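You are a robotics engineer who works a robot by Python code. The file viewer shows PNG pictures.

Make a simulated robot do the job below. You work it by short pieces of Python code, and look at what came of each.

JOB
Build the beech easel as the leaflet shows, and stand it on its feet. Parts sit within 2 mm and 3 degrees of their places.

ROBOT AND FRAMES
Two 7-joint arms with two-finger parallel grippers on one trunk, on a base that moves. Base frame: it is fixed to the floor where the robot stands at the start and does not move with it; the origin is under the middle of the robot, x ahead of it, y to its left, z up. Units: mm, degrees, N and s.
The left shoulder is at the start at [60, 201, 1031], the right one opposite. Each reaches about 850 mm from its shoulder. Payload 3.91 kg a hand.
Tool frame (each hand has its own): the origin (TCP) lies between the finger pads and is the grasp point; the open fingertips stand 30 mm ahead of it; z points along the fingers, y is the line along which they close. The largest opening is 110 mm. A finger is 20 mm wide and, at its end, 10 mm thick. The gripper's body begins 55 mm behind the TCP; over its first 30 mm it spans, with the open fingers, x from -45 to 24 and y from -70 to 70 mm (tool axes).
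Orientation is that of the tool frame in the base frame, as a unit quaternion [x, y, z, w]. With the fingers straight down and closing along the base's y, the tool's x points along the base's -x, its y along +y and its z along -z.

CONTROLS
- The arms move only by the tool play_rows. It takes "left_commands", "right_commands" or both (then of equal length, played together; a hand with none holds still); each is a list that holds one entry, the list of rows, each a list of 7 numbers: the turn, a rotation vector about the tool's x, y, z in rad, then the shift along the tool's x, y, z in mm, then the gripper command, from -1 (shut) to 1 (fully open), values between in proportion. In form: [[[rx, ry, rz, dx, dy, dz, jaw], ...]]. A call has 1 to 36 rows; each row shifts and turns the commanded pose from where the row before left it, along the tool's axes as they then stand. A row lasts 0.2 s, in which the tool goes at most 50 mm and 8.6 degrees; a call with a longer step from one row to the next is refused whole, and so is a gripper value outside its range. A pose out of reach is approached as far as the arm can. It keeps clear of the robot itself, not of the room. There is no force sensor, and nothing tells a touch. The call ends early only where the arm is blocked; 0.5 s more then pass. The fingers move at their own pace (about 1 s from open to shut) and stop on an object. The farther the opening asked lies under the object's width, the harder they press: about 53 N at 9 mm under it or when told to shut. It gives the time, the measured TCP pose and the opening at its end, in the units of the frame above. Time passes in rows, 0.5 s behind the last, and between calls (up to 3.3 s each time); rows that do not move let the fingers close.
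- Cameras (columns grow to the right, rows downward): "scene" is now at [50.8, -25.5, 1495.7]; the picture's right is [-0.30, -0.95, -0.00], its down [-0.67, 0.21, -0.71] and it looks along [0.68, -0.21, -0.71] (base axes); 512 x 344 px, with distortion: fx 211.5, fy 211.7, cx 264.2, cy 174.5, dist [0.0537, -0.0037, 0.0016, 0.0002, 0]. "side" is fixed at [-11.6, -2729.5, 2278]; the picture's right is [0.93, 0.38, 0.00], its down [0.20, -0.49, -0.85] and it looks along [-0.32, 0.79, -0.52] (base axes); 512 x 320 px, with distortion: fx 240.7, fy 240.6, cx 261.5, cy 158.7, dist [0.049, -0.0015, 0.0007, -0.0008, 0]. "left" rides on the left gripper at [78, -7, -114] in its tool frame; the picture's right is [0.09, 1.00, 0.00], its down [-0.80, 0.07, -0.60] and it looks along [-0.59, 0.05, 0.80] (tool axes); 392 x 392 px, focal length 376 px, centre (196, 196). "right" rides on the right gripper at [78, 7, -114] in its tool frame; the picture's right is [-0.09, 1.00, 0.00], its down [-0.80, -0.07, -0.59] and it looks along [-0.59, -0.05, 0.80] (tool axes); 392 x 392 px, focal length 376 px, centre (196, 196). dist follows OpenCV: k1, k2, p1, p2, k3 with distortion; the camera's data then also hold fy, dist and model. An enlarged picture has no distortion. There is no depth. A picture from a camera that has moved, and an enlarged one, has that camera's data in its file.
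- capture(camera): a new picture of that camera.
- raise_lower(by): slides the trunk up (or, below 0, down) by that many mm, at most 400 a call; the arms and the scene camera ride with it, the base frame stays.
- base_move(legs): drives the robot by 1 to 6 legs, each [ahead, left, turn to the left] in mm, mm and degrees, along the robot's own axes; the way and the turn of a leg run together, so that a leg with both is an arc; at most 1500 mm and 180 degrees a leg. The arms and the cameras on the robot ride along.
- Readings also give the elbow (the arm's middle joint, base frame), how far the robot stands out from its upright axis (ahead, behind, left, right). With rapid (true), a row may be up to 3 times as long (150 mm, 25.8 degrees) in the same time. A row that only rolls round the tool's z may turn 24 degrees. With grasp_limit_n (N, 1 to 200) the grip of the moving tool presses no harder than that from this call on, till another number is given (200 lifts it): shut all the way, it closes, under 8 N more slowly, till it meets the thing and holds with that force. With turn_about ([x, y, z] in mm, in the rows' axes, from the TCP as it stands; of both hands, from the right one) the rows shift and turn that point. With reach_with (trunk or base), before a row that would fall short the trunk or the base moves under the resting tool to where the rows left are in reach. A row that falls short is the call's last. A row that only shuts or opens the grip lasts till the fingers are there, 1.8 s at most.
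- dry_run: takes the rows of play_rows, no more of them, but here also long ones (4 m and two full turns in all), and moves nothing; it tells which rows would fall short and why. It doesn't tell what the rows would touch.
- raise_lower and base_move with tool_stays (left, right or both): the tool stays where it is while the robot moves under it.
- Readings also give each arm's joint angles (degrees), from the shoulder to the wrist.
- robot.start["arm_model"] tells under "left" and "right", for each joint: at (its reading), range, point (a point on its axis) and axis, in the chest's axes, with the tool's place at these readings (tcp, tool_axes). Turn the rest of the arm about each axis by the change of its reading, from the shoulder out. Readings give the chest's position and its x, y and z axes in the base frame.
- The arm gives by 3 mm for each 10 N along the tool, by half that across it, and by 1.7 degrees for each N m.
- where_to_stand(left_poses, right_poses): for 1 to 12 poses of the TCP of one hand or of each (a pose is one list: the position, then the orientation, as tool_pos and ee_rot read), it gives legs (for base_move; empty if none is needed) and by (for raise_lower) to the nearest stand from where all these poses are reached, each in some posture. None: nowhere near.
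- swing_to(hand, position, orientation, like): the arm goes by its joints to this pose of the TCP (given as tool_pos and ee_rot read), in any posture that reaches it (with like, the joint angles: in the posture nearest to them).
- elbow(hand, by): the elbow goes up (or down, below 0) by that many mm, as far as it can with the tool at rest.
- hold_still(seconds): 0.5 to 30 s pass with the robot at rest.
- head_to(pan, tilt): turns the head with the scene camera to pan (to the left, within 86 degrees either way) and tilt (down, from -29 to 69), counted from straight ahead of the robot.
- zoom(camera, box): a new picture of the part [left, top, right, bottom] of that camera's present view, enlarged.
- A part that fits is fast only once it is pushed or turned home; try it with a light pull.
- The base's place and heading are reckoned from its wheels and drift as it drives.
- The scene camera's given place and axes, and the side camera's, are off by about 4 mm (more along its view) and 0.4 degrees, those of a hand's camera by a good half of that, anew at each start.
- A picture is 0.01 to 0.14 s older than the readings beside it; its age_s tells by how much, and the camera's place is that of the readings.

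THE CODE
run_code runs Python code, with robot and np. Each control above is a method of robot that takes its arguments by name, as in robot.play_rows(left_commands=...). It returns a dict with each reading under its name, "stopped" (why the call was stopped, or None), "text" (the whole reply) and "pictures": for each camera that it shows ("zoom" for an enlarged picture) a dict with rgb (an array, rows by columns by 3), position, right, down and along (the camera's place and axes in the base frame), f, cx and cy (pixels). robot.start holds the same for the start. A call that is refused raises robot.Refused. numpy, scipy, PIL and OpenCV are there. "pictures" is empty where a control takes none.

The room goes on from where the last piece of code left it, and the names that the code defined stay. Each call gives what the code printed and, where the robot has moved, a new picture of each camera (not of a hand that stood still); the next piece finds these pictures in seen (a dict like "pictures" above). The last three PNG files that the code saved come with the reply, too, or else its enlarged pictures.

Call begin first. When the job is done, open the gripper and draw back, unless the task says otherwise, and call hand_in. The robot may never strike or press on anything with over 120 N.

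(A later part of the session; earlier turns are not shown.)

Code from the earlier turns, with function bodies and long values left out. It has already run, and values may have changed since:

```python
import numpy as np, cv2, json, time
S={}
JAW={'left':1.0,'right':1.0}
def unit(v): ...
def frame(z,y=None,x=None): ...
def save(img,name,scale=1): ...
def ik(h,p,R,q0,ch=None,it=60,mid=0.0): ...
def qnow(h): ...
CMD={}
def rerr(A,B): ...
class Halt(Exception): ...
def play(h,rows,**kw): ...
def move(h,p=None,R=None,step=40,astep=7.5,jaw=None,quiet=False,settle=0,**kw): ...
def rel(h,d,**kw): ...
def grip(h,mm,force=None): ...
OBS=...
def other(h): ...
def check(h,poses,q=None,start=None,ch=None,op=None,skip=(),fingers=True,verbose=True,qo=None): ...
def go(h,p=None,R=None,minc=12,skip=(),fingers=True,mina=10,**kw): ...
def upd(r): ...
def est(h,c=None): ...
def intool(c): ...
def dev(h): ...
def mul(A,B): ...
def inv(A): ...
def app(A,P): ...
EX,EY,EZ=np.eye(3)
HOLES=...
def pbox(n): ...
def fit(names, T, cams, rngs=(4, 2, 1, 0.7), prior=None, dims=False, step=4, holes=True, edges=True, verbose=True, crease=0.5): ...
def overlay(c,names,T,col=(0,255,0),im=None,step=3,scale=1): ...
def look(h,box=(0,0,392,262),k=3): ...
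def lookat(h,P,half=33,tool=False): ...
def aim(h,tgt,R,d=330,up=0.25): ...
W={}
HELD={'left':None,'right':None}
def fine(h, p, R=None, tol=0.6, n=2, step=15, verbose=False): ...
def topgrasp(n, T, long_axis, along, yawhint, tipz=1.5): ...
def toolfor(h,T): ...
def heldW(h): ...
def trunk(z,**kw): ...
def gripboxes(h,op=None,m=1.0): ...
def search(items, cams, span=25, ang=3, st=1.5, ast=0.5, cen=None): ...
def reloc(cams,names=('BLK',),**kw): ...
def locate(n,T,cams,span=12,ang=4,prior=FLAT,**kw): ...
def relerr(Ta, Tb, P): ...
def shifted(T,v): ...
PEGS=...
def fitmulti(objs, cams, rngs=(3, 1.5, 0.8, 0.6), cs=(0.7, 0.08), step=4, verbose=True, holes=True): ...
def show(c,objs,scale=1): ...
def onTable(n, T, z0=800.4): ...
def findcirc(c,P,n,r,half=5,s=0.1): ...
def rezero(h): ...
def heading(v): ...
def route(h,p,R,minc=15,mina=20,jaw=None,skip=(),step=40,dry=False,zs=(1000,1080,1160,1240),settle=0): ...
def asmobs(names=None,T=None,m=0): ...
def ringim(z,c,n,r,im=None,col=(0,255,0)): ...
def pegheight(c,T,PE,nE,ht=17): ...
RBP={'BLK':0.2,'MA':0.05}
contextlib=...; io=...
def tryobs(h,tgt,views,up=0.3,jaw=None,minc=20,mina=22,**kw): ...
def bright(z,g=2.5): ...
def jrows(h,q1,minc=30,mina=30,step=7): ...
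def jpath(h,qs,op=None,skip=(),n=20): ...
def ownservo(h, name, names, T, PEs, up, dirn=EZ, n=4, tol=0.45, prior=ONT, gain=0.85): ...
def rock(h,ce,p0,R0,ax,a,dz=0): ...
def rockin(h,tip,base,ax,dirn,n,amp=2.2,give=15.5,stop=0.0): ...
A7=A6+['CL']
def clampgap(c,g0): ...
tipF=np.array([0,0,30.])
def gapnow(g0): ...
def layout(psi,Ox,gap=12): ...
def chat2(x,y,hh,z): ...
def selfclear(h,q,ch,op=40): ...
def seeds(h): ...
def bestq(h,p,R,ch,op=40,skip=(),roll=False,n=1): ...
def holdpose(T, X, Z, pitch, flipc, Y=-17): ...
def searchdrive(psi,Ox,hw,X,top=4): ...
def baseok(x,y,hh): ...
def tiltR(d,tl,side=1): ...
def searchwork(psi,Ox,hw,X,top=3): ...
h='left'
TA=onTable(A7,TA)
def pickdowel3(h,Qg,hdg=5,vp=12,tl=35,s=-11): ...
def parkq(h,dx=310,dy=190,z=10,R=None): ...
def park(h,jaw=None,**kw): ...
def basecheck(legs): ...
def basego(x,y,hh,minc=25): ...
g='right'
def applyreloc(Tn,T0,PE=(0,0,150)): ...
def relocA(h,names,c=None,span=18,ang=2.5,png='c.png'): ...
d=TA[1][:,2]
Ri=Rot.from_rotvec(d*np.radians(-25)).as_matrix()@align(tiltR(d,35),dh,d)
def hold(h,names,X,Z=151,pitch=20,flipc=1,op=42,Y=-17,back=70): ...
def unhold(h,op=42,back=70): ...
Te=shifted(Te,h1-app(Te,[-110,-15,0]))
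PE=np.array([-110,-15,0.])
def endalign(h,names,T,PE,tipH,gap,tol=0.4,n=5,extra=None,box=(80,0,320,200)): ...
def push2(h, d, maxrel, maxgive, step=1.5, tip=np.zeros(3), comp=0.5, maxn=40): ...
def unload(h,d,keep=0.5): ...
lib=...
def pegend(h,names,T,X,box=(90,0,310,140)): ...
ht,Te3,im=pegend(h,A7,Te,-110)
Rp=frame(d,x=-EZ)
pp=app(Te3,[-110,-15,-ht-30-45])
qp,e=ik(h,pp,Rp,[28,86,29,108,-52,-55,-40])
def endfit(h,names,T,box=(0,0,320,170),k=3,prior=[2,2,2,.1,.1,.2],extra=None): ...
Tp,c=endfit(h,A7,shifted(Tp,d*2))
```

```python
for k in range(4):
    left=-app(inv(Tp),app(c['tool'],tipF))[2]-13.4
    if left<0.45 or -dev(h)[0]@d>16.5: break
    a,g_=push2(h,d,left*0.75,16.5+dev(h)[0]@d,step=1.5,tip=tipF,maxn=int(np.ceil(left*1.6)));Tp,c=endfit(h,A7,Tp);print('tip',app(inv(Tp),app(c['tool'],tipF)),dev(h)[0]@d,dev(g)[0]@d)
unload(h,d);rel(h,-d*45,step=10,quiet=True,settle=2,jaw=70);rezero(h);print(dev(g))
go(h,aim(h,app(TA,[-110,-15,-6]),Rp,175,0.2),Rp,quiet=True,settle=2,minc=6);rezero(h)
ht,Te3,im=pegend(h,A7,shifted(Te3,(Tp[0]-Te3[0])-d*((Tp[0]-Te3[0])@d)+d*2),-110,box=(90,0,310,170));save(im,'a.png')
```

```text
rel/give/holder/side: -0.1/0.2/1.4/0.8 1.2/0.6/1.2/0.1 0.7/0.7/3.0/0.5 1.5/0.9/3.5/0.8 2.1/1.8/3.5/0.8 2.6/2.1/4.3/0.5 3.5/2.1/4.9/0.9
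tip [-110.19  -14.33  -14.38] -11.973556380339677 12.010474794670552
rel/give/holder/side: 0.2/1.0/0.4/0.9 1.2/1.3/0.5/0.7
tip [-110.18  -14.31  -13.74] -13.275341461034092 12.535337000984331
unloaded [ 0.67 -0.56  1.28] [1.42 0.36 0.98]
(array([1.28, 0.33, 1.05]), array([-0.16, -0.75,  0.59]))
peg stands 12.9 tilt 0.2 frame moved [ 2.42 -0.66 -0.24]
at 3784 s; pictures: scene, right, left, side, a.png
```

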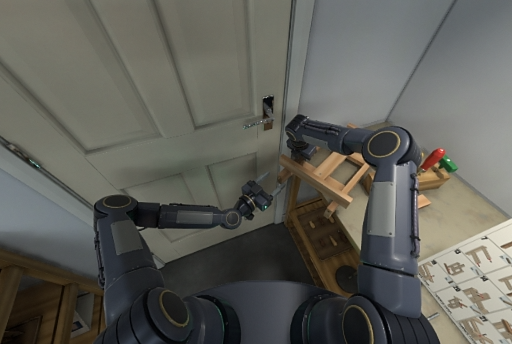

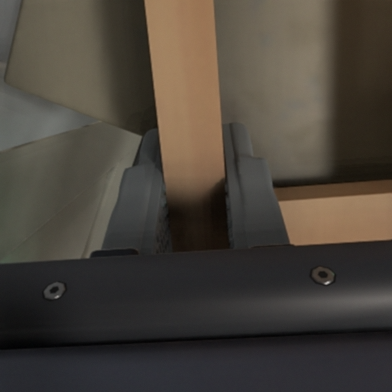

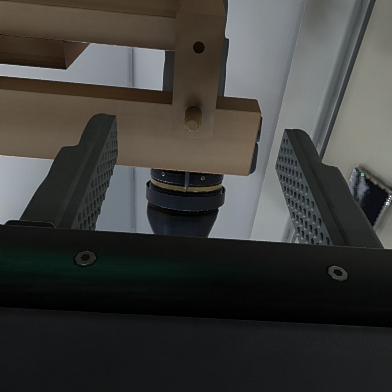

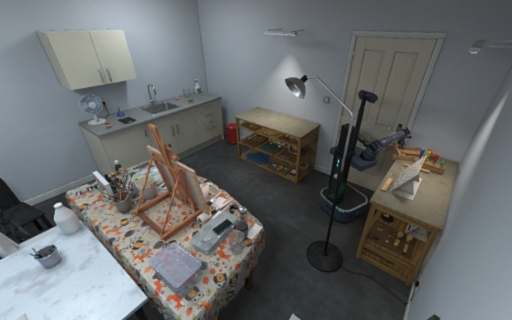

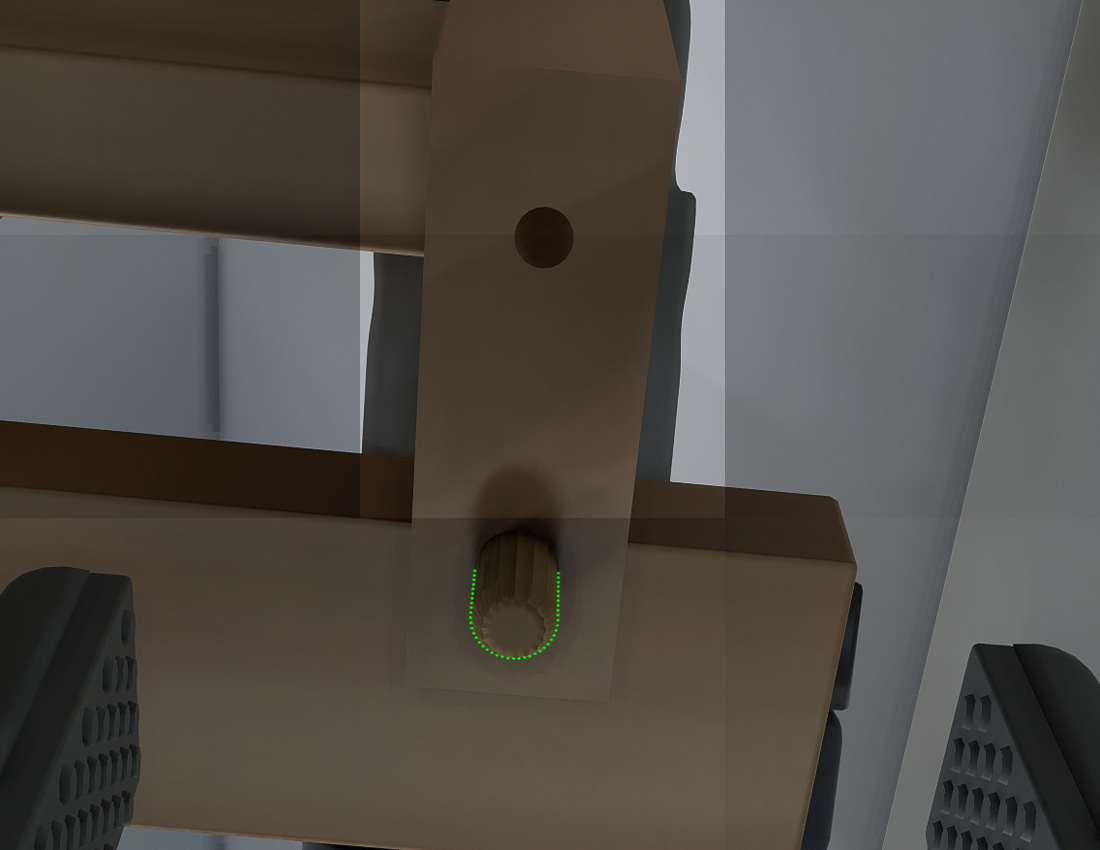

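```python
RB=1.5;RBP.update(UL=0.05,UR=0.05)
grip(h,0);Tp,c=endfit(h,A7,Te3)
move(h,app(Tp,[-110,-15,-13-30-12]),Rp,quiet=True,step=10);fine(h,app(Tp,[-110,-15,-13-30-4]),Rp);Tp,c=endfit(h,A7,Tp);print('tip',app(inv(Tp),app(c['tool'],tipF)))
rezero(h);rezero(g)
a,g_=push2(h,d,9,10,step=3,tip=tipF);Tp,c=endfit(h,A7,shifted(Tp,d*dev(g)[0]@np.eye(3)@d if False else d*(dev(g)[0]@d)));print('tip',app(inv(Tp),app(c['tool'],tipF)))
for k in range(8):
    left=-app(inv(Tp),app(c['tool'],tipF))[2]-12.7
    if left<0.2 or -dev(h)[0]@d>16.5: break
    rel(h,d*1.5,quiet=True,settle=2);Tp,c=endfit(h,A7,Tp);print('tip',app(inv(Tp),app(c['tool'],tipF)),'%.1f %.1f'%(dev(h)[0]@d,dev(g)[0]@d))
b_=dev(g)[0]@d;unload(h,d);Tp=shifted(Tp,-d*(b_-dev(g)[0]@d));rel(h,-d*45,step=10,quiet=True,settle=2,jaw=70);rezero(h);print(dev(g))
go(h,aim(h,app(TA,[-110,-15,-6]),Rp,175,0.2),Rp,quiet=True,settle=2,minc=6);rezero(h)
ht,Te3,im=pegend(h,A7,Tp,-110,box=(90,0,310,170));save(im,'a.png',0.6)
```

```text
left opening 0.0
tip [-108.35  -14.82  -17.44]
rel/give/holder/side: 3.3/-0.4/0.0/1.1 3.1/2.6/0.3/0.1 2.9/5.6/0.4/1.1 3.5/6.0/2.5/1.2 3.6/7.4/4.0/1.2 4.2/8.8/5.0/1.3 4.0/9.3/7.7/0.7 3.5/11.5/8.9/0.4
tip [-109.07  -15.16  -12.91]
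left cmd [334.1  381.03 843.1 ] err [-11.17  -4.79  -0.62] ang [-0.26  0.05  0.25] open 0.0
tip [-108.97  -15.2   -12.96] -12.1 10.3
left cmd [335.47 381.66 843.1 ] err [-11.56  -5.08  -0.12] ang [-0.21  0.01  0.19] open 0.0
tip [-108.94  -15.15  -13.02] -12.6 10.5
left cmd [336.83 382.28 843.1 ] err [-11.95  -5.12  -0.3 ] ang [-0.29  0.01  0.21] open 0.0
tip [-108.93  -15.12  -13.06] -13.0 11.5
left cmd [338.19 382.91 843.1 ] err [-12.67  -5.56  -0.48] ang [-0.24 -0.04  0.29] open 0.0
tip [-108.93  -15.12  -12.77] -13.8 12.4
unloaded [ 0.25 -1.26 -0.34] [ 1.49 -0.73  0.47]
(array([ 1.51, -0.48,  0.72]), array([-0.03, -0.82,  0.67]))
peg stands 12.4 tilt 0.4 frame moved [ 0.64 -0.97 -0.99]
at 3800 s; pictures: scene, left, side, a.png
```

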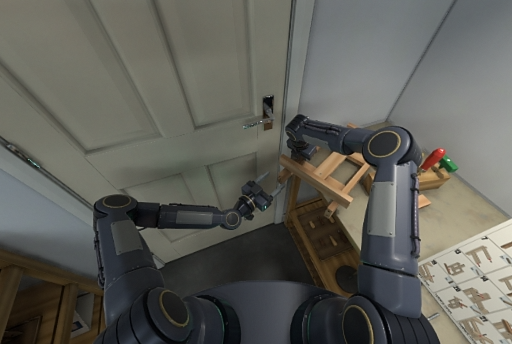

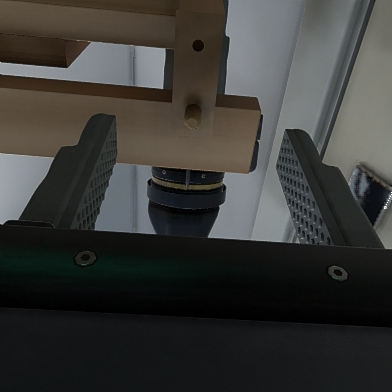

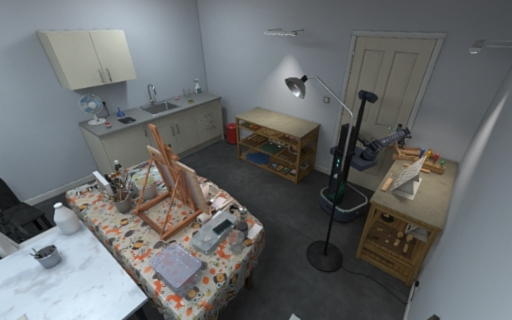

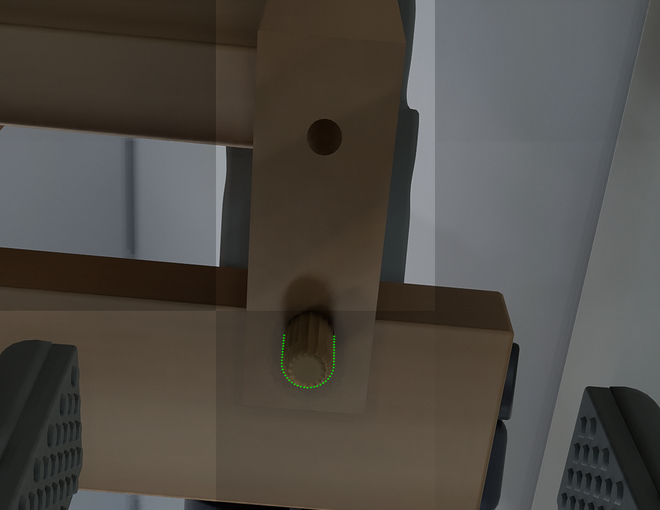

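```python
PEGS['UL']=[([-110,-15,0],[0,0,-1],12.3)];OBS.pop('peg')
unhold(g);c=look(g,k=2);TA=onTable(A7,fit(A7,TA,[c],rngs=(3,1.5,.7),prior=[3,3,.3,.05,.05,1],holes=False));W['A']=TA;asmobs(A7,TA);print(TA[0],heading(TA[1][:,2]))
go(g,CMD[g][0]+[0,-20,120],quiet=True);park(g)
def leaveend(h):
    # from the level work pose to the parking pose, by joints
    p,R,q=parkq(h);d=W['A'][1][:,2]
    go(h,CMD[h][0]-d*25,quiet=True,minc=5)
    jpath(h,[q]);return q
q=leaveend(h)
```

```text
right opening 41.7
fit ['UL', 'LR', 'TR', 'UR', 'MA', 'LE', 'CL'] d [ 1.34  3.12 -0.6   0.02 -0.02  1.11] sd [0.07 0.12 0.23 0.05 0.05 0.06] n 146 med 0.19 inl 0.58 
[400.7  292.44 828.4 ] 25.804812563617798
  leg to [ -9.  -8.  12. 125. -23.  62.  29.] clear 45 a_UL:f arm 232 elbow [-200.   30. 1357.]
at 3809 s; pictures: scene, right, left, side, 6000_zoom.png, 6001_zoom.png, 6002_zoom.png
```

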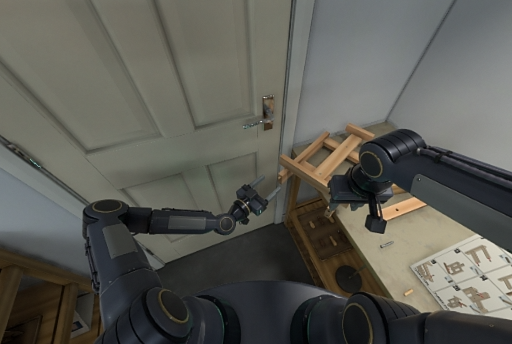

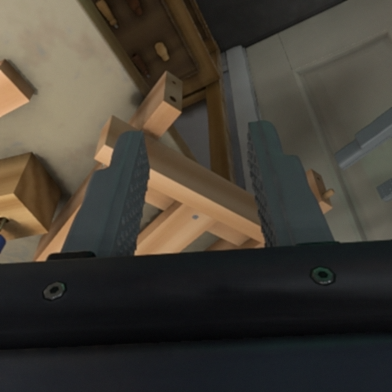

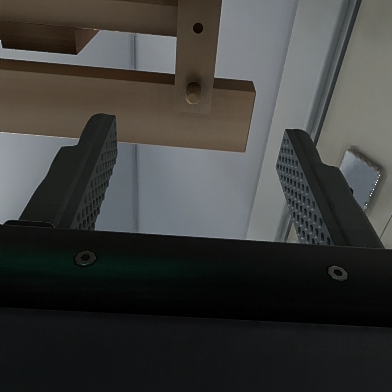

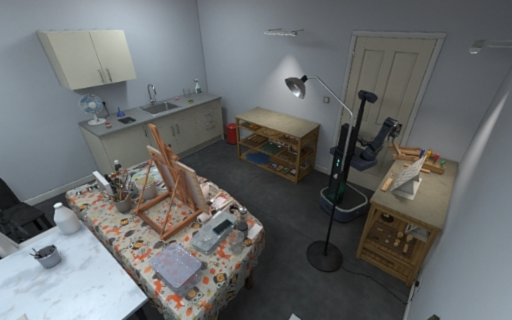

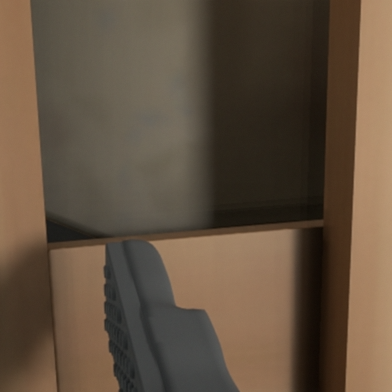

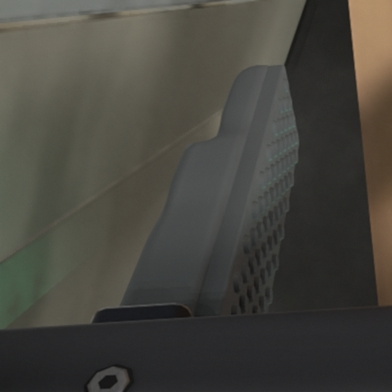

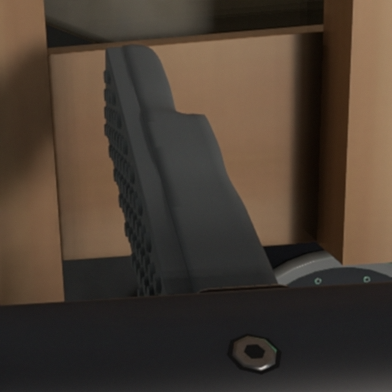

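```python
jrows(h,q,minc=25,mina=30);park(h,jaw=62);print(qnow(h))
trunk(1115);basego(125,0,0)
c=tryobs(h,[640,215,830],[(0,58,420),(10,55,420)],jaw=100)
D=reloc([look(h,k=2)],('BLK',),span=18,ang=2.5)
c=look(h,k=2);Dd=search([(A7,TA)],[c],span=6,ang=1.5);Tn=onTable(A7,fit(A7,mul(Dd,TA),[c],rngs=(2,1,.7),prior=[3,3,.3,.05,.05,1],holes=False));print(relerr(Tn,TA,[0,0,150]),heading(Tn[1][:,2]))
Tf=locate('FL',W['FL'],[c],span=6,ang=2);save(show(c,[(A7,Tn),('BLK',W['BLK']),('FL',Tf)]),'a.png')
```

```text
jrows (44.73820504565154, 'a_UL:f') 202
[-20.4  -7.6   1.2 125.1 -25.   62.2  31. ] [-206.   36. 1356.]
[-20.3  -7.9   1.3 124.8 -24.7  62.9  30.8]
chest [68.7, -123.7, 1115.1] None
basego [(30.458762760110403, 'base'), (57.272233667779176, 'base')]
base [130.99   8.    -0.11]
view 0 58 420 [-15.    5.   -4.7 118.  -27.3  51.3  24.6]
search 0.0 [ 0.  -4.5  0. ]
fit ['BLK'] d [ 0.94 -1.01 -0.97  0.01 -0.03 -0.42] sd [0.23 0.04 0.33 0.05 0.04 0.02] n 184 med 0.08 inl 0.89 
reloc: turn 0.42 shift at landmark [-0.94  5.51  0.  ] base [131.51   8.62   0.3 ]
search 0.0 [3. 0. 0.]
fit ['UL', 'LR', 'TR', 'UR', 'MA', 'LE', 'CL'] d [-0.29  0.05 -0.58  0.    0.03  0.01] sd [0.11 0.06 0.16 0.05 0.04 0.03] n 262 med 0.08 inl 0.72 
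(array([2.72, 0.03, 0.  ]), array([-0.  , -0.  ,  0.01])) 25.819328823579372
search 0.0 [1.5 1.5 0. ]
fit ['FL'] d [-0.08  0.87  0.99 -0.01  0.08 -0.06] sd [0.25 0.09 0.36 0.1  0.08 0.04] n 238 med 0.23 inl 0.72
at 3823 s; pictures: scene, right, left, side, a.png
```

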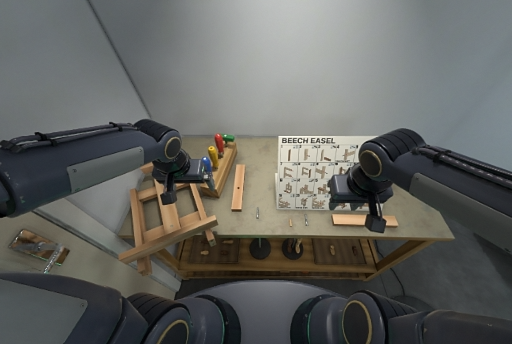

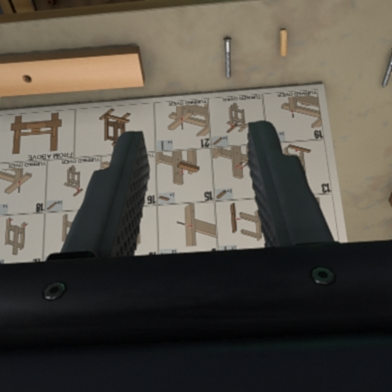

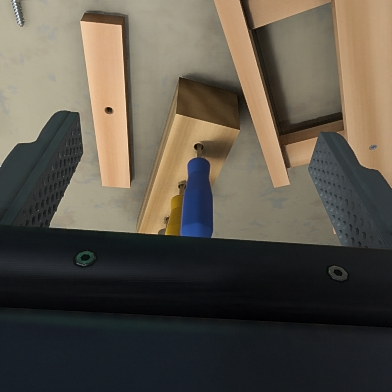

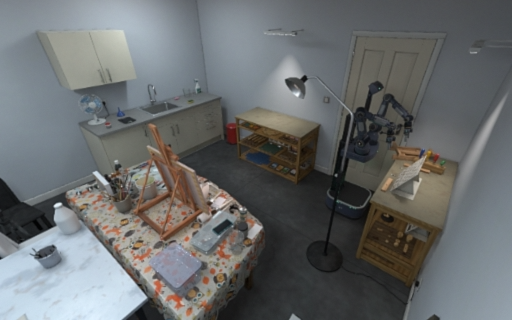

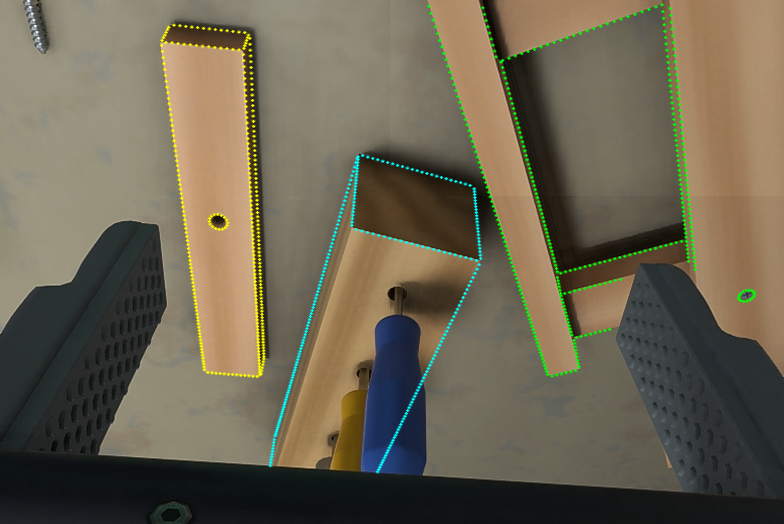

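```python
TA=Tn;W['A']=TA;asmobs(A7,TA);W['FL']=onTable('FL',Tf);OBS.pop('FL',None)
pG,RG=topgrasp('FL',W['FL'],1,-15,0,tipz=2.2);print(pG,RG[:,0]@W['FL'][1][:,1])
route(h,pG+[0,0,90],RG,jaw=60,minc=12,settle=2);rezero(h)
c=look(h,k=3);Tf=onTable('FL',fit('FL',W['FL'],[c],rngs=(3,1.5,.7),prior=[3,3,.3,.05,.05,1]));pG,RG=topgrasp('FL',Tf,1,-15,0,tipz=2.2)
go(h,pG+[0,0,45],RG,quiet=True,minc=6);fine(h,pG+[0,0,28],RG);rel(h,[0,0,-28],step=12,settle=1,quiet=True)
w=grip(h,0,force=200);play(h,[[0,0,0,0,0,0,-1]]*2);HELD[h]=('FL',mul(inv(est(h)),Tf));print(dev(h))
rel(h,[0,0,15],step=6,quiet=True);go(h,CMD[h][0]+[-10,-10,70],step=20,quiet=True,minc=5,settle=1)
c=look(h,k=3);ci=intool(c);ci['occ']=[((np.zeros(3),np.eye(3)),a,b) for a,b in gripboxes(h)]
Th=fit('FL',HELD[h][1],[ci],rngs=(2,1,.7,.5),prior=[1,.4,.5,.3,.3,.3],holes=False,step=2)
hc,rr,q=findcirc(ci,app(Th,[-110,15,-20]),Th[1]@-EZ,5.2,half=4);print('csk',app(inv(Th),hc),rr,q,hc)
save(ringim(ci,hc,Th[1]@-EZ,5.2,overlay(ci,'FL',Th)),'a.png')
```

```text
[719.34 122.4  832.2 ] 1.0000000000000007
fit ['FL'] d [ 1.51 -0.22  0.21  0.    0.    0.07] sd [0.13 0.05 0.2  0.05 0.05 0.05] n 99 med 0.05 inl 1.00 
left opening 39.5
(array([ 0.11, -1.4 , -0.95]), array([ 0.13,  0.04, -0.23]))
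fit ['FL'] d [ 0.01 -1.07  0.06 -0.06 -0.03  0.16] sd [1.   0.05 0.18 0.3  0.23 0.06] n 70 med 0.01 inl 1.00 
csk [-109.86   16.19  -20.  ] 5.166877797329767 1.0 [32.1  -0.04 12.09]
at 3837 s; pictures: scene, left, side, a.png
```

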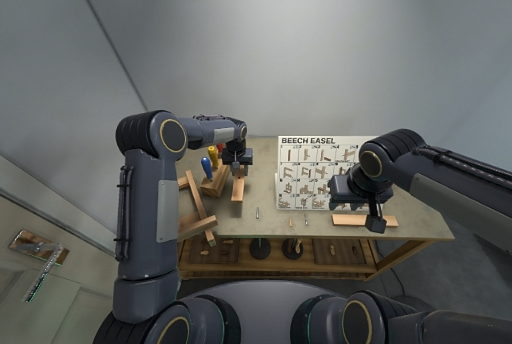

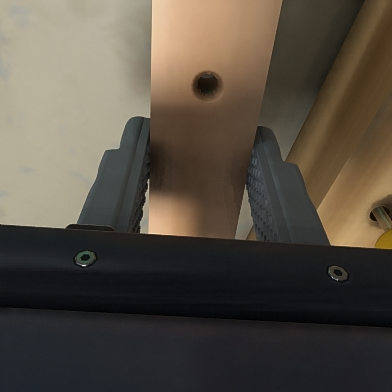

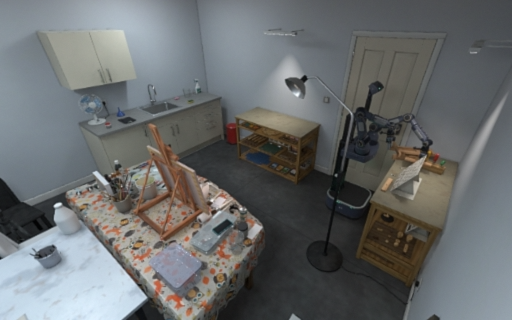

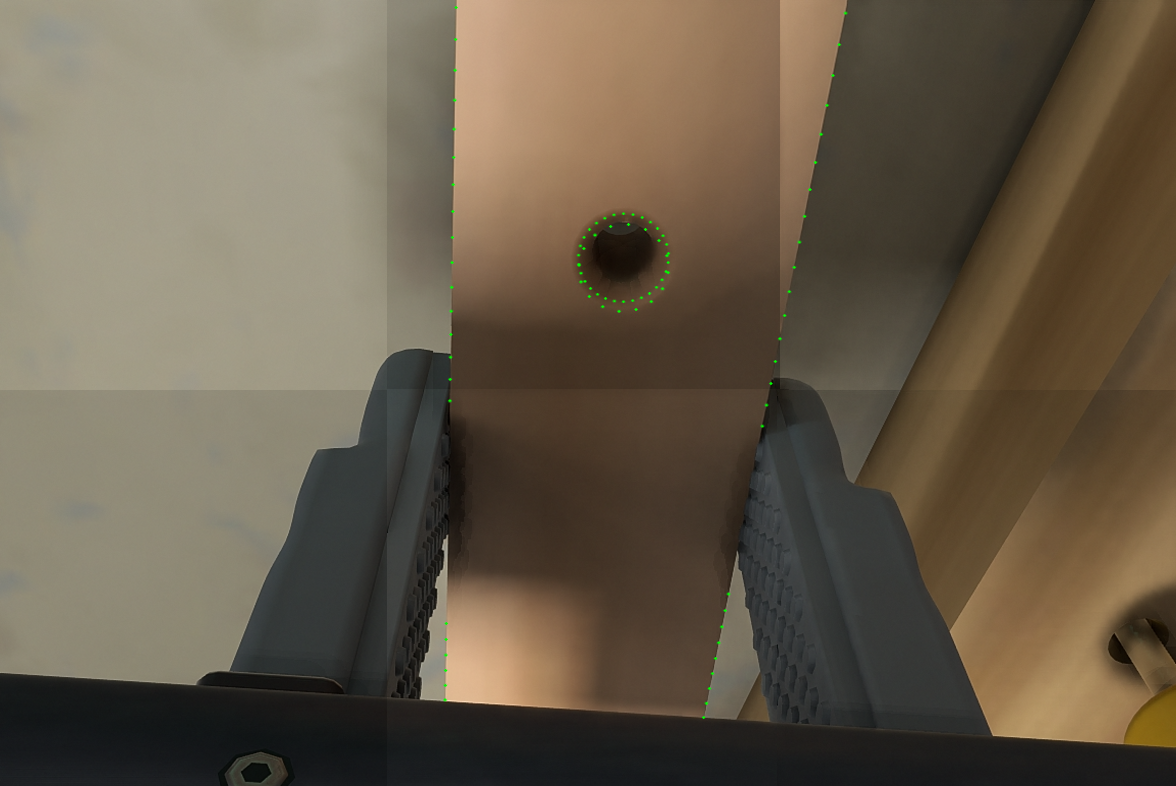

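```python
HELD[h]=('FL',shifted(Th,hc-app(Th,[-110,15,-20])));print(app(HELD[h][1],[-110,-15,0]))
go(h,CMD[h][0]+[-60,0,110],quiet=True,minc=10);park(h)
basego(100,-100,70);trunk(1045)
c=tryobs(g,app(TA,[40,-20,190]),[(50,55,420),(70,55,400),(40,60,400)],jaw=100);relocA(g,A7)
d=TA[1][:,2];pf,Rf=toolfor(h,shifted(TA,-d*75));qf,e=ik(h,pf,Rf,[33,80,28,116,-55,-58,-42]);print(qf,e);jpath(h,[qf])
```

```text
[ 2.13 -0.03 32.13]
basego [(55.56207184985533, 'base'), (24.051528411862478, 'base')]
base [  99.65 -100.95   71.1 ]
chest [73.9, -128.0, 1045.7] None
view 50 55 420 [ 14.9   8.   25.1  96.7 -33.   68.6  38.9]
fit ['UL', 'LR', 'TR', 'UR', 'MA', 'LE', 'CL'] d [ 1.2   0.77 -0.35 -0.04 -0.04 -0.21] sd [0.06 0.1  0.13 0.03 0.03 0.02] n 838 med 0.22 inl 0.66 
reloc: turn -0.79 shift [ 5.93 -5.18  0.  ] base [  99.16 -100.19   70.32]
[ 32.42  80.09  28.1  116.95 -54.96 -58.35 -42.97] 0.12966456151773512
  leg to [ 32.  80.  28. 117. -55. -58. -43.] clear 54 shoulders arm 213 elbow [-152.  348. 1039.]
at 3849 s; pictures: scene, right, left, side, c.png
```

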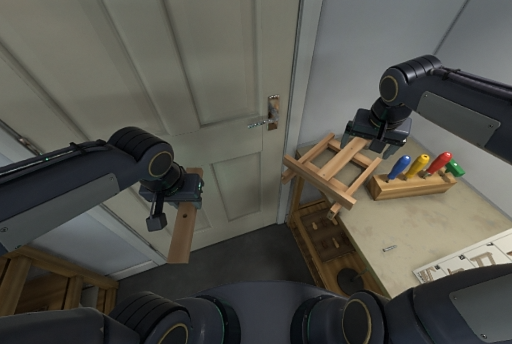

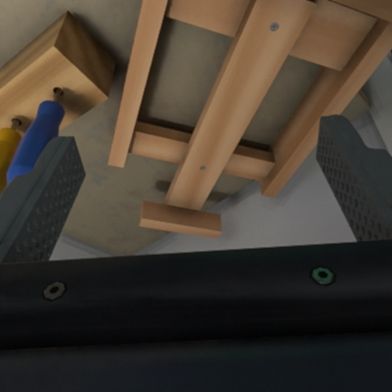

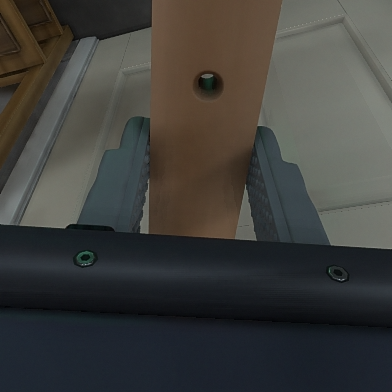

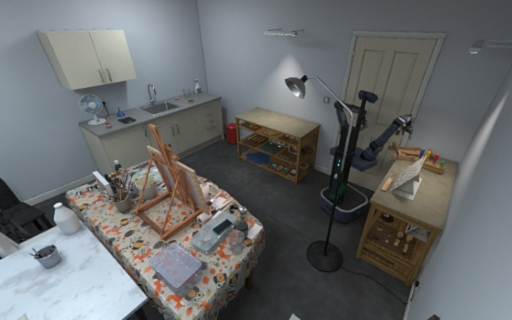

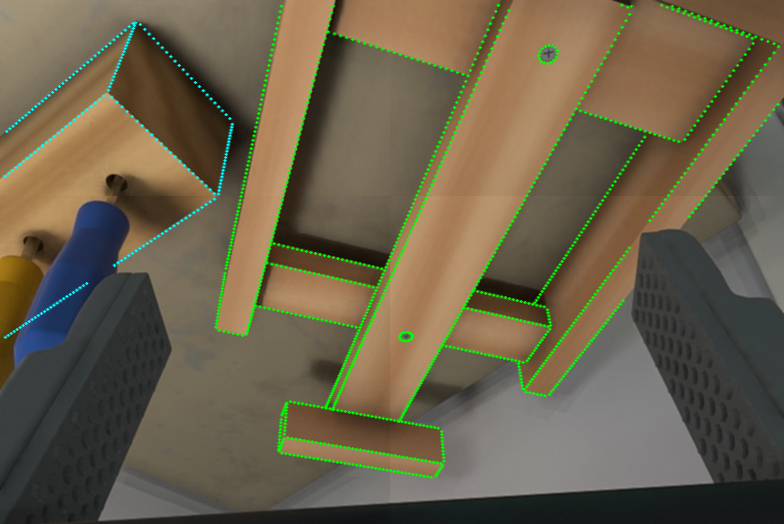

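```python
jrows(h,qf,minc=25,mina=30);move(h,pf,Rf,quiet=True,settle=2);rezero(h);print(qnow(h))
Tf=heldW(h);tg=app(Tf,[-110,0,0])
c=tryobs(g,tg,[(150,40,280),(140,40,280),(150,50,280),(130,45,300)],jaw=100,minc=18)
z=lookat(g,tg,60);n_=Tf[1][:,2]
for Y,r in ((-15,3.9),(15,3.5)):
    hc,rr,q=findcirc(z,app(Tf,[-110,Y,0]),n_,r,half=5);print(app(inv(Tf),hc),rr,q)
save(overlay(bright(z,1.5),'FL',Tf),'a.png',2)
```

```text
jrows (54.09081910924728, 'shoulders') 210
[ 30.1  79.   25.9 116.8 -54.8 -60.7 -40.8] [-141.  351. 1050.]
[ 30.2  79.   25.8 117.  -54.8 -60.8 -41. ]
view 150 40 280 [ 29.6  37.5  44.3 102.8 -23.5  43.9 -57.5]
[-109.39  -15.69    0.  ] 3.8999974343000607 0.625
[-109.38   14.12   -0.  ] 3.617484420263973 0.9583333333333334
at 3858 s; pictures: scene, right, left, side, a.png
```

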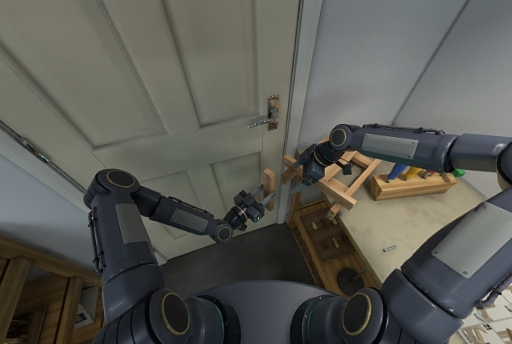

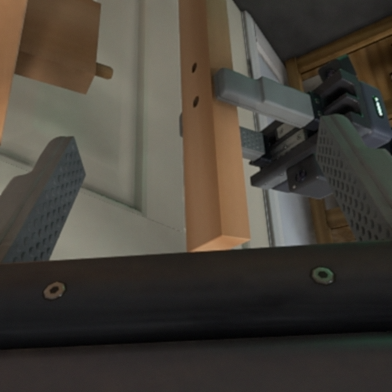

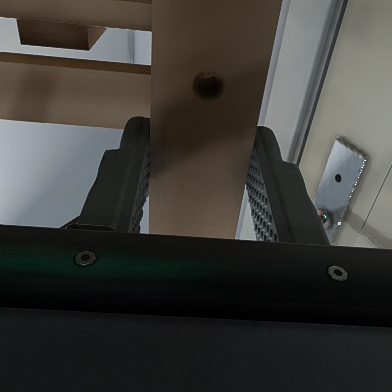

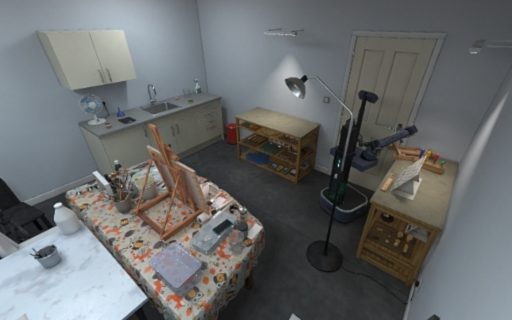

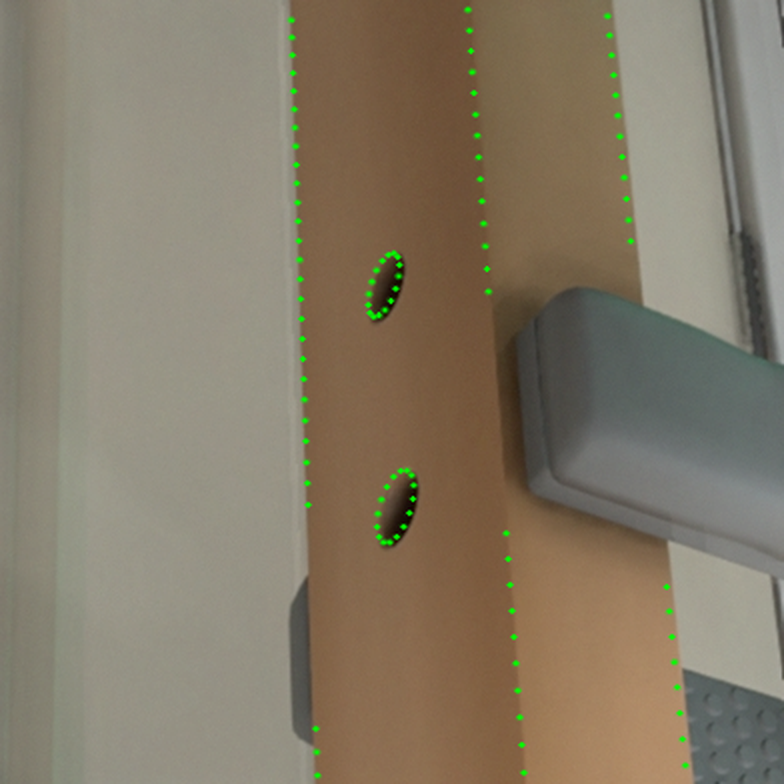

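```python
Tn=hold(g,A7,-110);print(relerr(Tn,TA,[-110,0,0]))
PEGS['UL']=[([-110,-15,0],[0,0,-1],12.3)]
def footocc(c): 
    lo,hi=pbox(HELD[h][0]);return [(mul(c['tool'],HELD[h][1]),lo-1.5,hi+1.5)]
p,R=toolfor(h,shifted(TA,-d*32+TA[1][:,0]*52));go(h,p,R,quiet=True,settle=2,minc=8,step=20);rezero(h)
c=look(h,k=3);c['occ']+=footocc(c)
(Te,),cs=fitmulti([(A7,Tn,[3,3,1.5,.2,.2,.4])],[c],cs=(0.01,0.001),step=2);print(relerr(Te,Tn,[-110,-15,0]))
hc,rr,q=findcirc(c,app(Te,[-110,15,0]),-d,2.43,half=3);print(app(inv(Te),hc),q)
save(show(c,[(A7,Te)]),'a.png')
```

```text
right opening 41.7
fit ['UL', 'LR', 'TR', 'UR', 'MA', 'LE', 'CL'] d [-1.09  0.07 -1.05  0.02 -0.04  0.02] sd [0.07 0.12 0.16 0.05 0.05 0.06] n 145 med 0.11 inl 0.89 
right opening 19.9
right opening 19.7
hold dev [-1.39 -2.71 -0.98] (array([-1.45, -3.15, -0.35]), array([-0.35, -0.12, -0.26])) [  7.1  65.3  28.1  64.5 -72.6  64.1 -93.2]
(array([-1.09, -0.03,  0.  ]), array([0.  , 0.  , 0.02]))
  obj ['UL', 'LR', 'TR', 'UR', 'MA', 'LE', 'CL'] d [1.34 0.45 0.29 0.07 0.07 0.14] n 494 med 0.06 inl 0.94
  cams [[-0.0, -0.0, -0.0, -0.0, -0.0, -0.0]]
(array([ 1.34, -0.16,  0.59]), array([0.07, 0.07, 0.14]))
[-109.91   15.06   -0.  ] 1.0
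at 3873 s; pictures: scene, right, left, side, c.png, a.png
```

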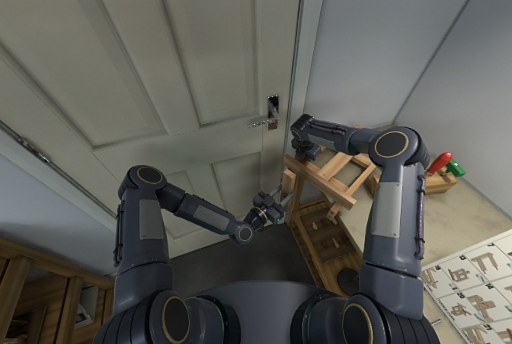

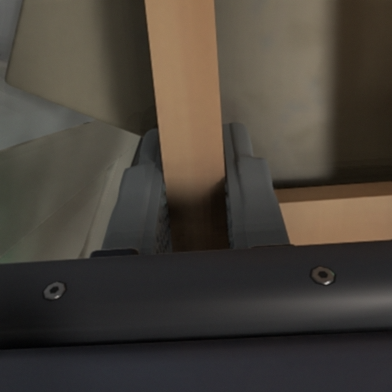

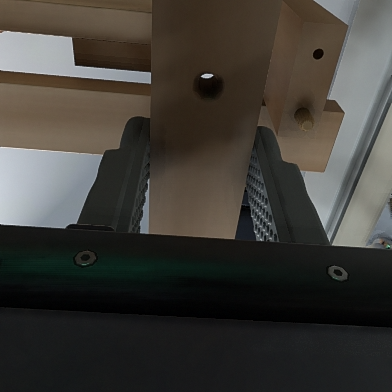

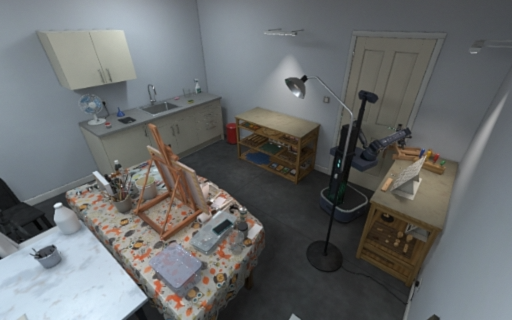

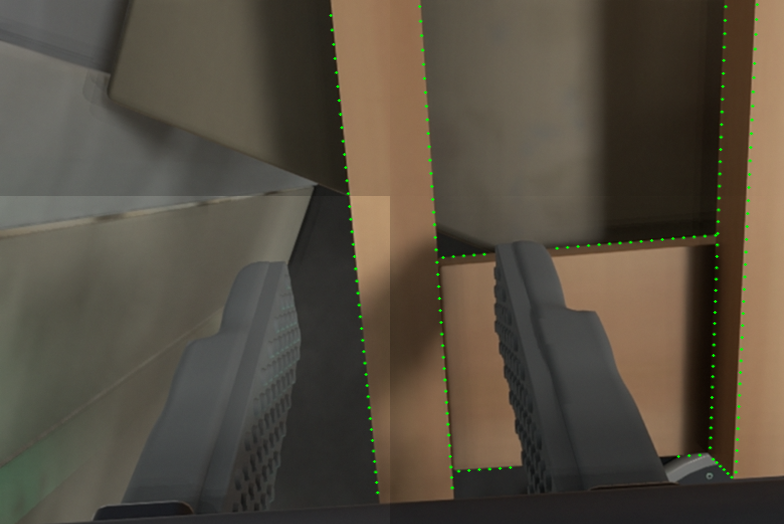

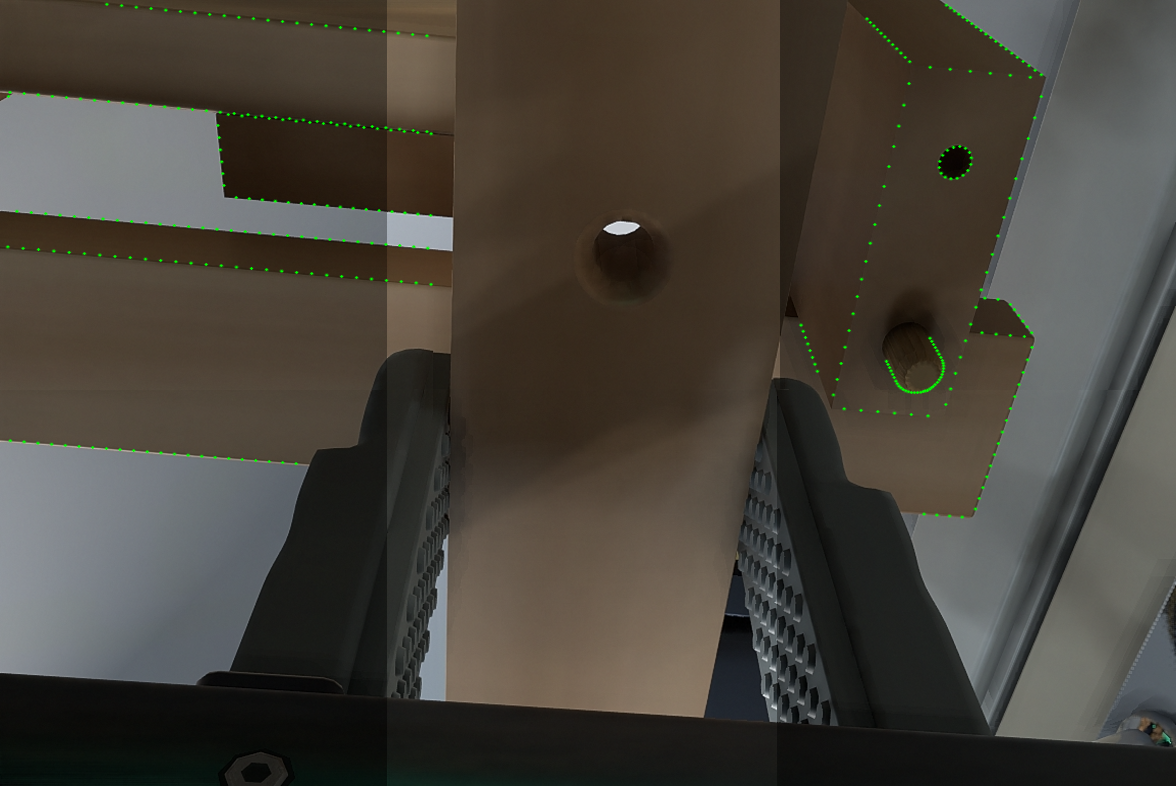

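```python
rezero(g);d=Te[1][:,2]
p,R=toolfor(h,shifted(Te,-d*24));move(h,p,R,quiet=True,step=15,settle=1);fine(h,p+d*6,R)
Tm,Tp,c=ownservo(h,'FL',A7,Te,[[-110,-15,0],[-110,15,0]],16.5,dirn=-d,prior=[1,1,1,.1,.1,.1],tol=0.4,n=5)
print(relerr(Tm,Te,[-110,-15,0])[0]@Te[1]);save(show(c,[(A7,Tm)]),'a.png')
```

```text
err [ 1.21 -1.15 -2.99  0.97 -1.16 -2.99] ang [0.   0.28 0.46]
  err [-1.08  0.24 -0.65 -1.08  0.24 -0.54] ang [ 0.2  -0.16 -0.  ]
  err [ 0.92 -0.43 -0.05  1.09 -0.43 -0.15] ang [-0.19 -0.17 -0.33]
  err [ 0.78 -0.03 -0.03  0.78 -0.03  0.  ] ang [0.05 0.37 0.  ]
  err [ 0.55 -0.21  0.73  0.54 -0.21  0.7 ] ang [-0.06 -0.13  0.01]
[-0.77  0.09  0.33]
at 3880 s; pictures: scene, left, side, a.png
```

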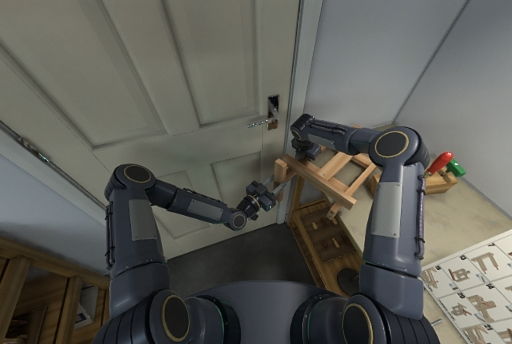

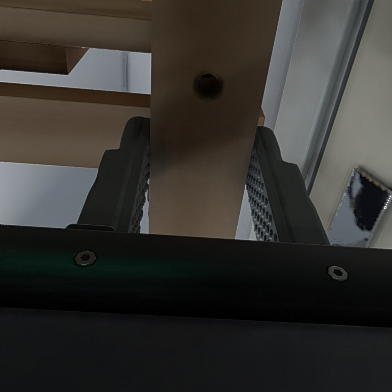

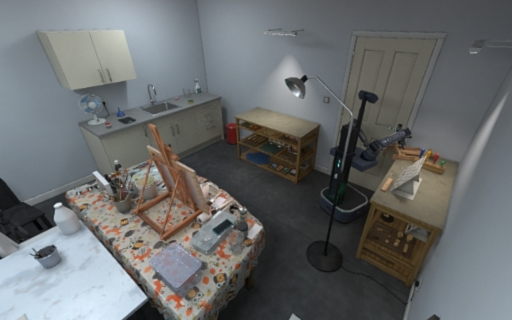

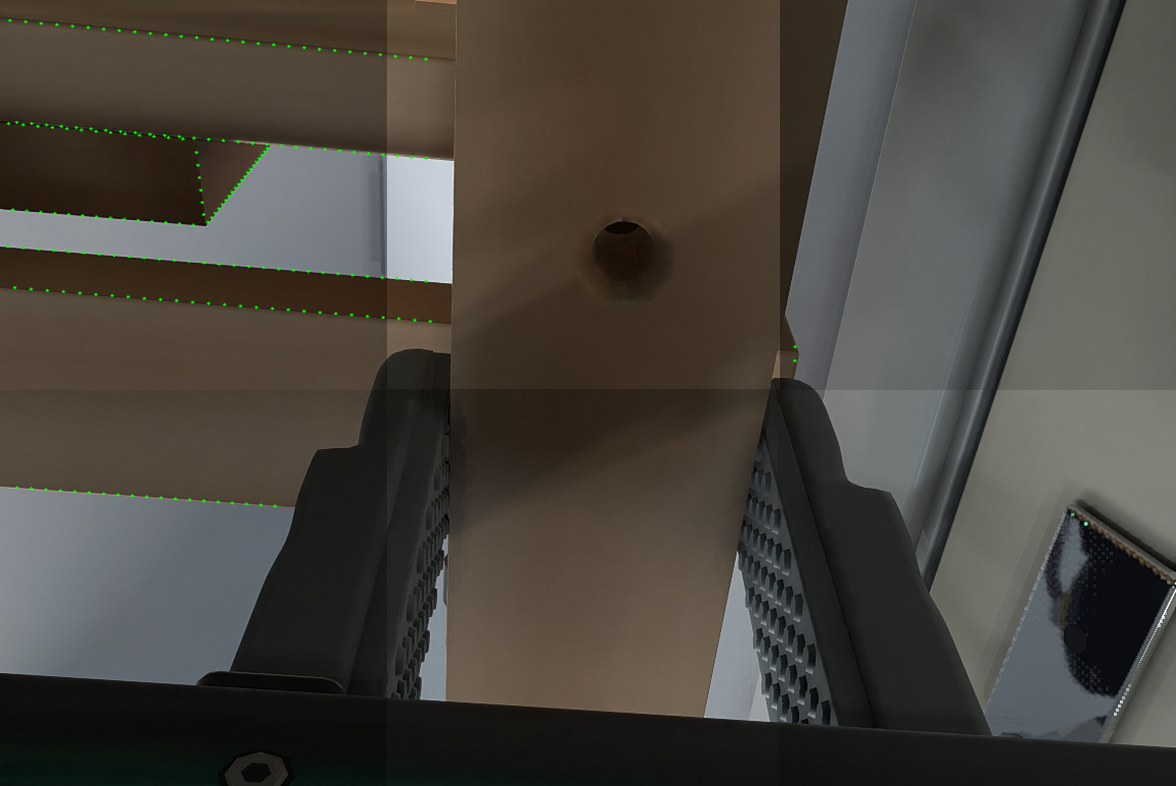

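```python
lib=r'''
def quietrel(h,v,settle=1):
    play(h,[[0,0,0,*map(float,CMD[h][1].T@np.array(v,float)),JAW[h]]]+[[0,0,0,0,0,0,JAW[h]]]*settle)
def push3(h,d,maxrel,maxgive,step=1.5,tip=np.zeros(3),maxn=40,o0=None):
    o=other(h);d=unit(d);p0=app(est(h),tip);oo=est(o)[0];o0=oo if o0 is None else o0;out=[]
    for i in range(maxn):
        quietrel(h,d*step);b=(est(o)[0]-o0)@d
        if b>1.5 and dev(o)[0]@d<15.5: quietrel(o,-d*min(b,2.0))
        v=app(est(h),tip)-p0;a=v@d-(est(o)[0]-oo)@d;g=-dev(h)[0]@d;out.append('%.1f/%.1f/%.1f'%(a,g,dev(o)[0]@d))
        if a>=maxrel or g>=maxgive: break
    print('rel/give/holder give:',' '.join(out));return a,g
def unload2(h,d):
    o=other(h)
    for i in range(6):
        g=-dev(h)[0]@d;b=dev(o)[0]@d
        if g<1.2 and b<1.5: break
        v1=-d*np.clip(g-0.4,0,5);v2=d*np.clip(b-0.4,0,5)
        r=upd(robot.play_rows(**{h+'_commands':[[[0,0,0,*map(float,CMD[h][1].T@v1),JAW[h]]]+[[0,0,0,0,0,0,JAW[h]]]],o+'_commands':[[[0,0,0,*map(float,CMD[o][1].T@v2),JAW[o]]]+[[0,0,0,0,0,0,JAW[o]]]]}))
        if r['stopped']: raise Halt(r['stopped'])
        CMD[h]=(CMD[h][0]+v1,CMD[h][1]);CMD[o]=(CMD[o][0]+v2,CMD[o][1])
    print('unloaded',dev(h)[0],dev(o)[0])
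'''
open('/workdir/lib68.py','w').write(lib);exec(lib)
rezero(h);rezero(g);tipC=app(HELD[h][1],[-110,-15,0]);O0=est(g)[0]
a,g_=push3(h,d,17.5,14,tip=tipC,o0=O0)
print(dev(h),dev(g),S['left_opening'])
c=look(h,k=3);c['occ']+=footocc(c)
with contextlib.redirect_stdout(io.StringIO()): (Tm2,),cs=fitmulti([(A7,Tm,[2,2,2,.2,.2,.5])],[c],holes=False)
Tp=mul(cs[0]['tool'],HELD[h][1]);print([relerr(Tp,Tm2,P)[0]@Tm2[1] for P in ([-110,-15,0],[-110,15,0])],rerr(Tp[1],Tm2[1])@Tm2[1]);save(show(cs[0],[(A7,Tm2),('FL',Tp)],0.7),'a.png')
```

```text
rel/give/holder give: 0.3/0.7/0.4 2.1/0.5/0.4 3.8/0.2/0.4 4.2/1.4/0.4 5.0/2.2/0.3 5.9/2.7/0.4 6.4/3.7/0.4 6.7/4.0/1.3 7.6/5.0/2.8 8.1/6.0/2.8 9.8/5.7/2.9 9.8/6.3/5.8 10.6/7.1/7.4 12.0/7.7/8.9 12.8/8.4/8.9 13.8/8.9/8.8 14.0/9.9/9.1 13.6/11.5/11.4 14.0/12.8/13.2 14.2/14.2/15.0
(array([-11.98,  -7.93,   0.02]), array([-0.15, -0.06, -0.35])) (array([14.49,  4.5 ,  1.23]), array([-0.08, -0.73, -0.56])) 39.5
[array([-0.8 ,  1.24, -1.7 ]), array([-0.77,  1.24, -1.64])] [ 0.13  0.32 -0.07]
at 3894 s; pictures: scene, left, side, a.png
```

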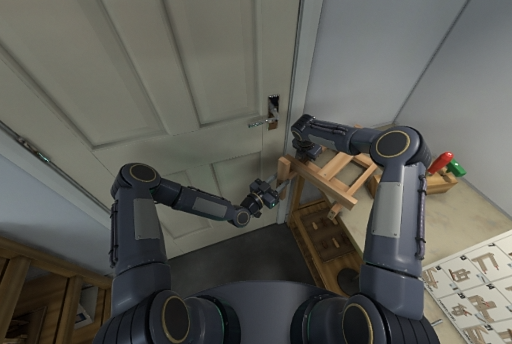

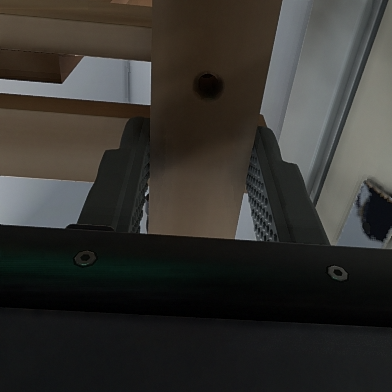

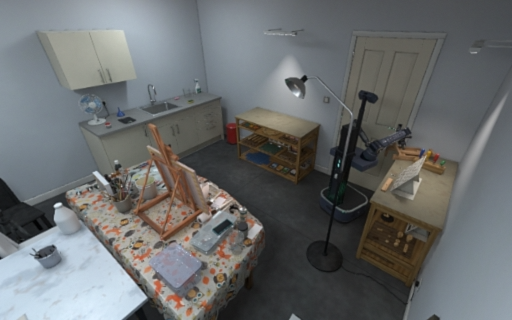

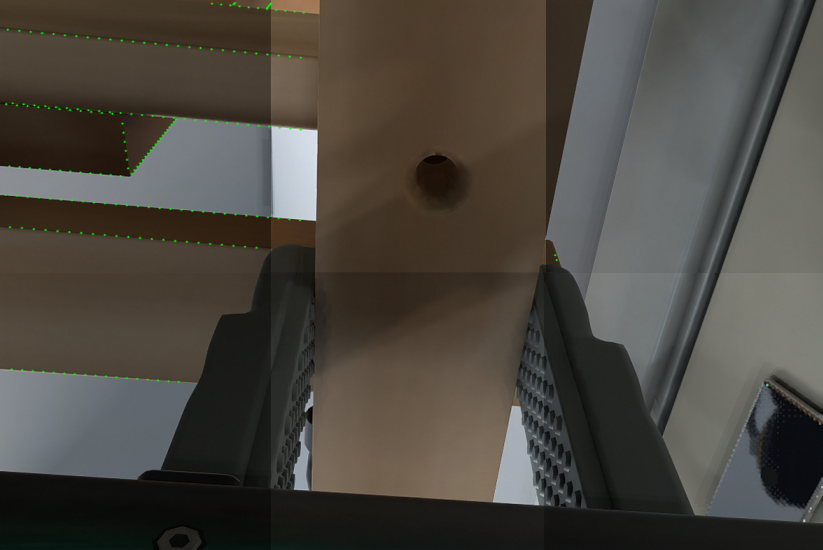

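```python
unload2(h,d);unhold(g)
OBS['foot']=(app(TA,[-110,0,-10]),TA[1],np.array([20,118,10.]))
HL=HELD[h];HELD[h]=None
tg=app(TA,[-100,0,0])
c=tryobs(g,tg,[(112,35,250),(112,45,260),(108,40,290)],jaw=100,minc=15,mina=15)
HELD[h]=HL
z=lookat(g,tg,70);save(bright(z,1.6)['rgb'],'a.png',2)
```

```text
unloaded [ 0.08 -0.39 -0.39] [ 0.81 -0.56  0.53]
right opening 41.7
view 112 45 260 [ 16.6  30.4  31.1 109.1 -41.5  31.9  -3. ]
at 3904 s; pictures: scene, right, left, side, a.png
```

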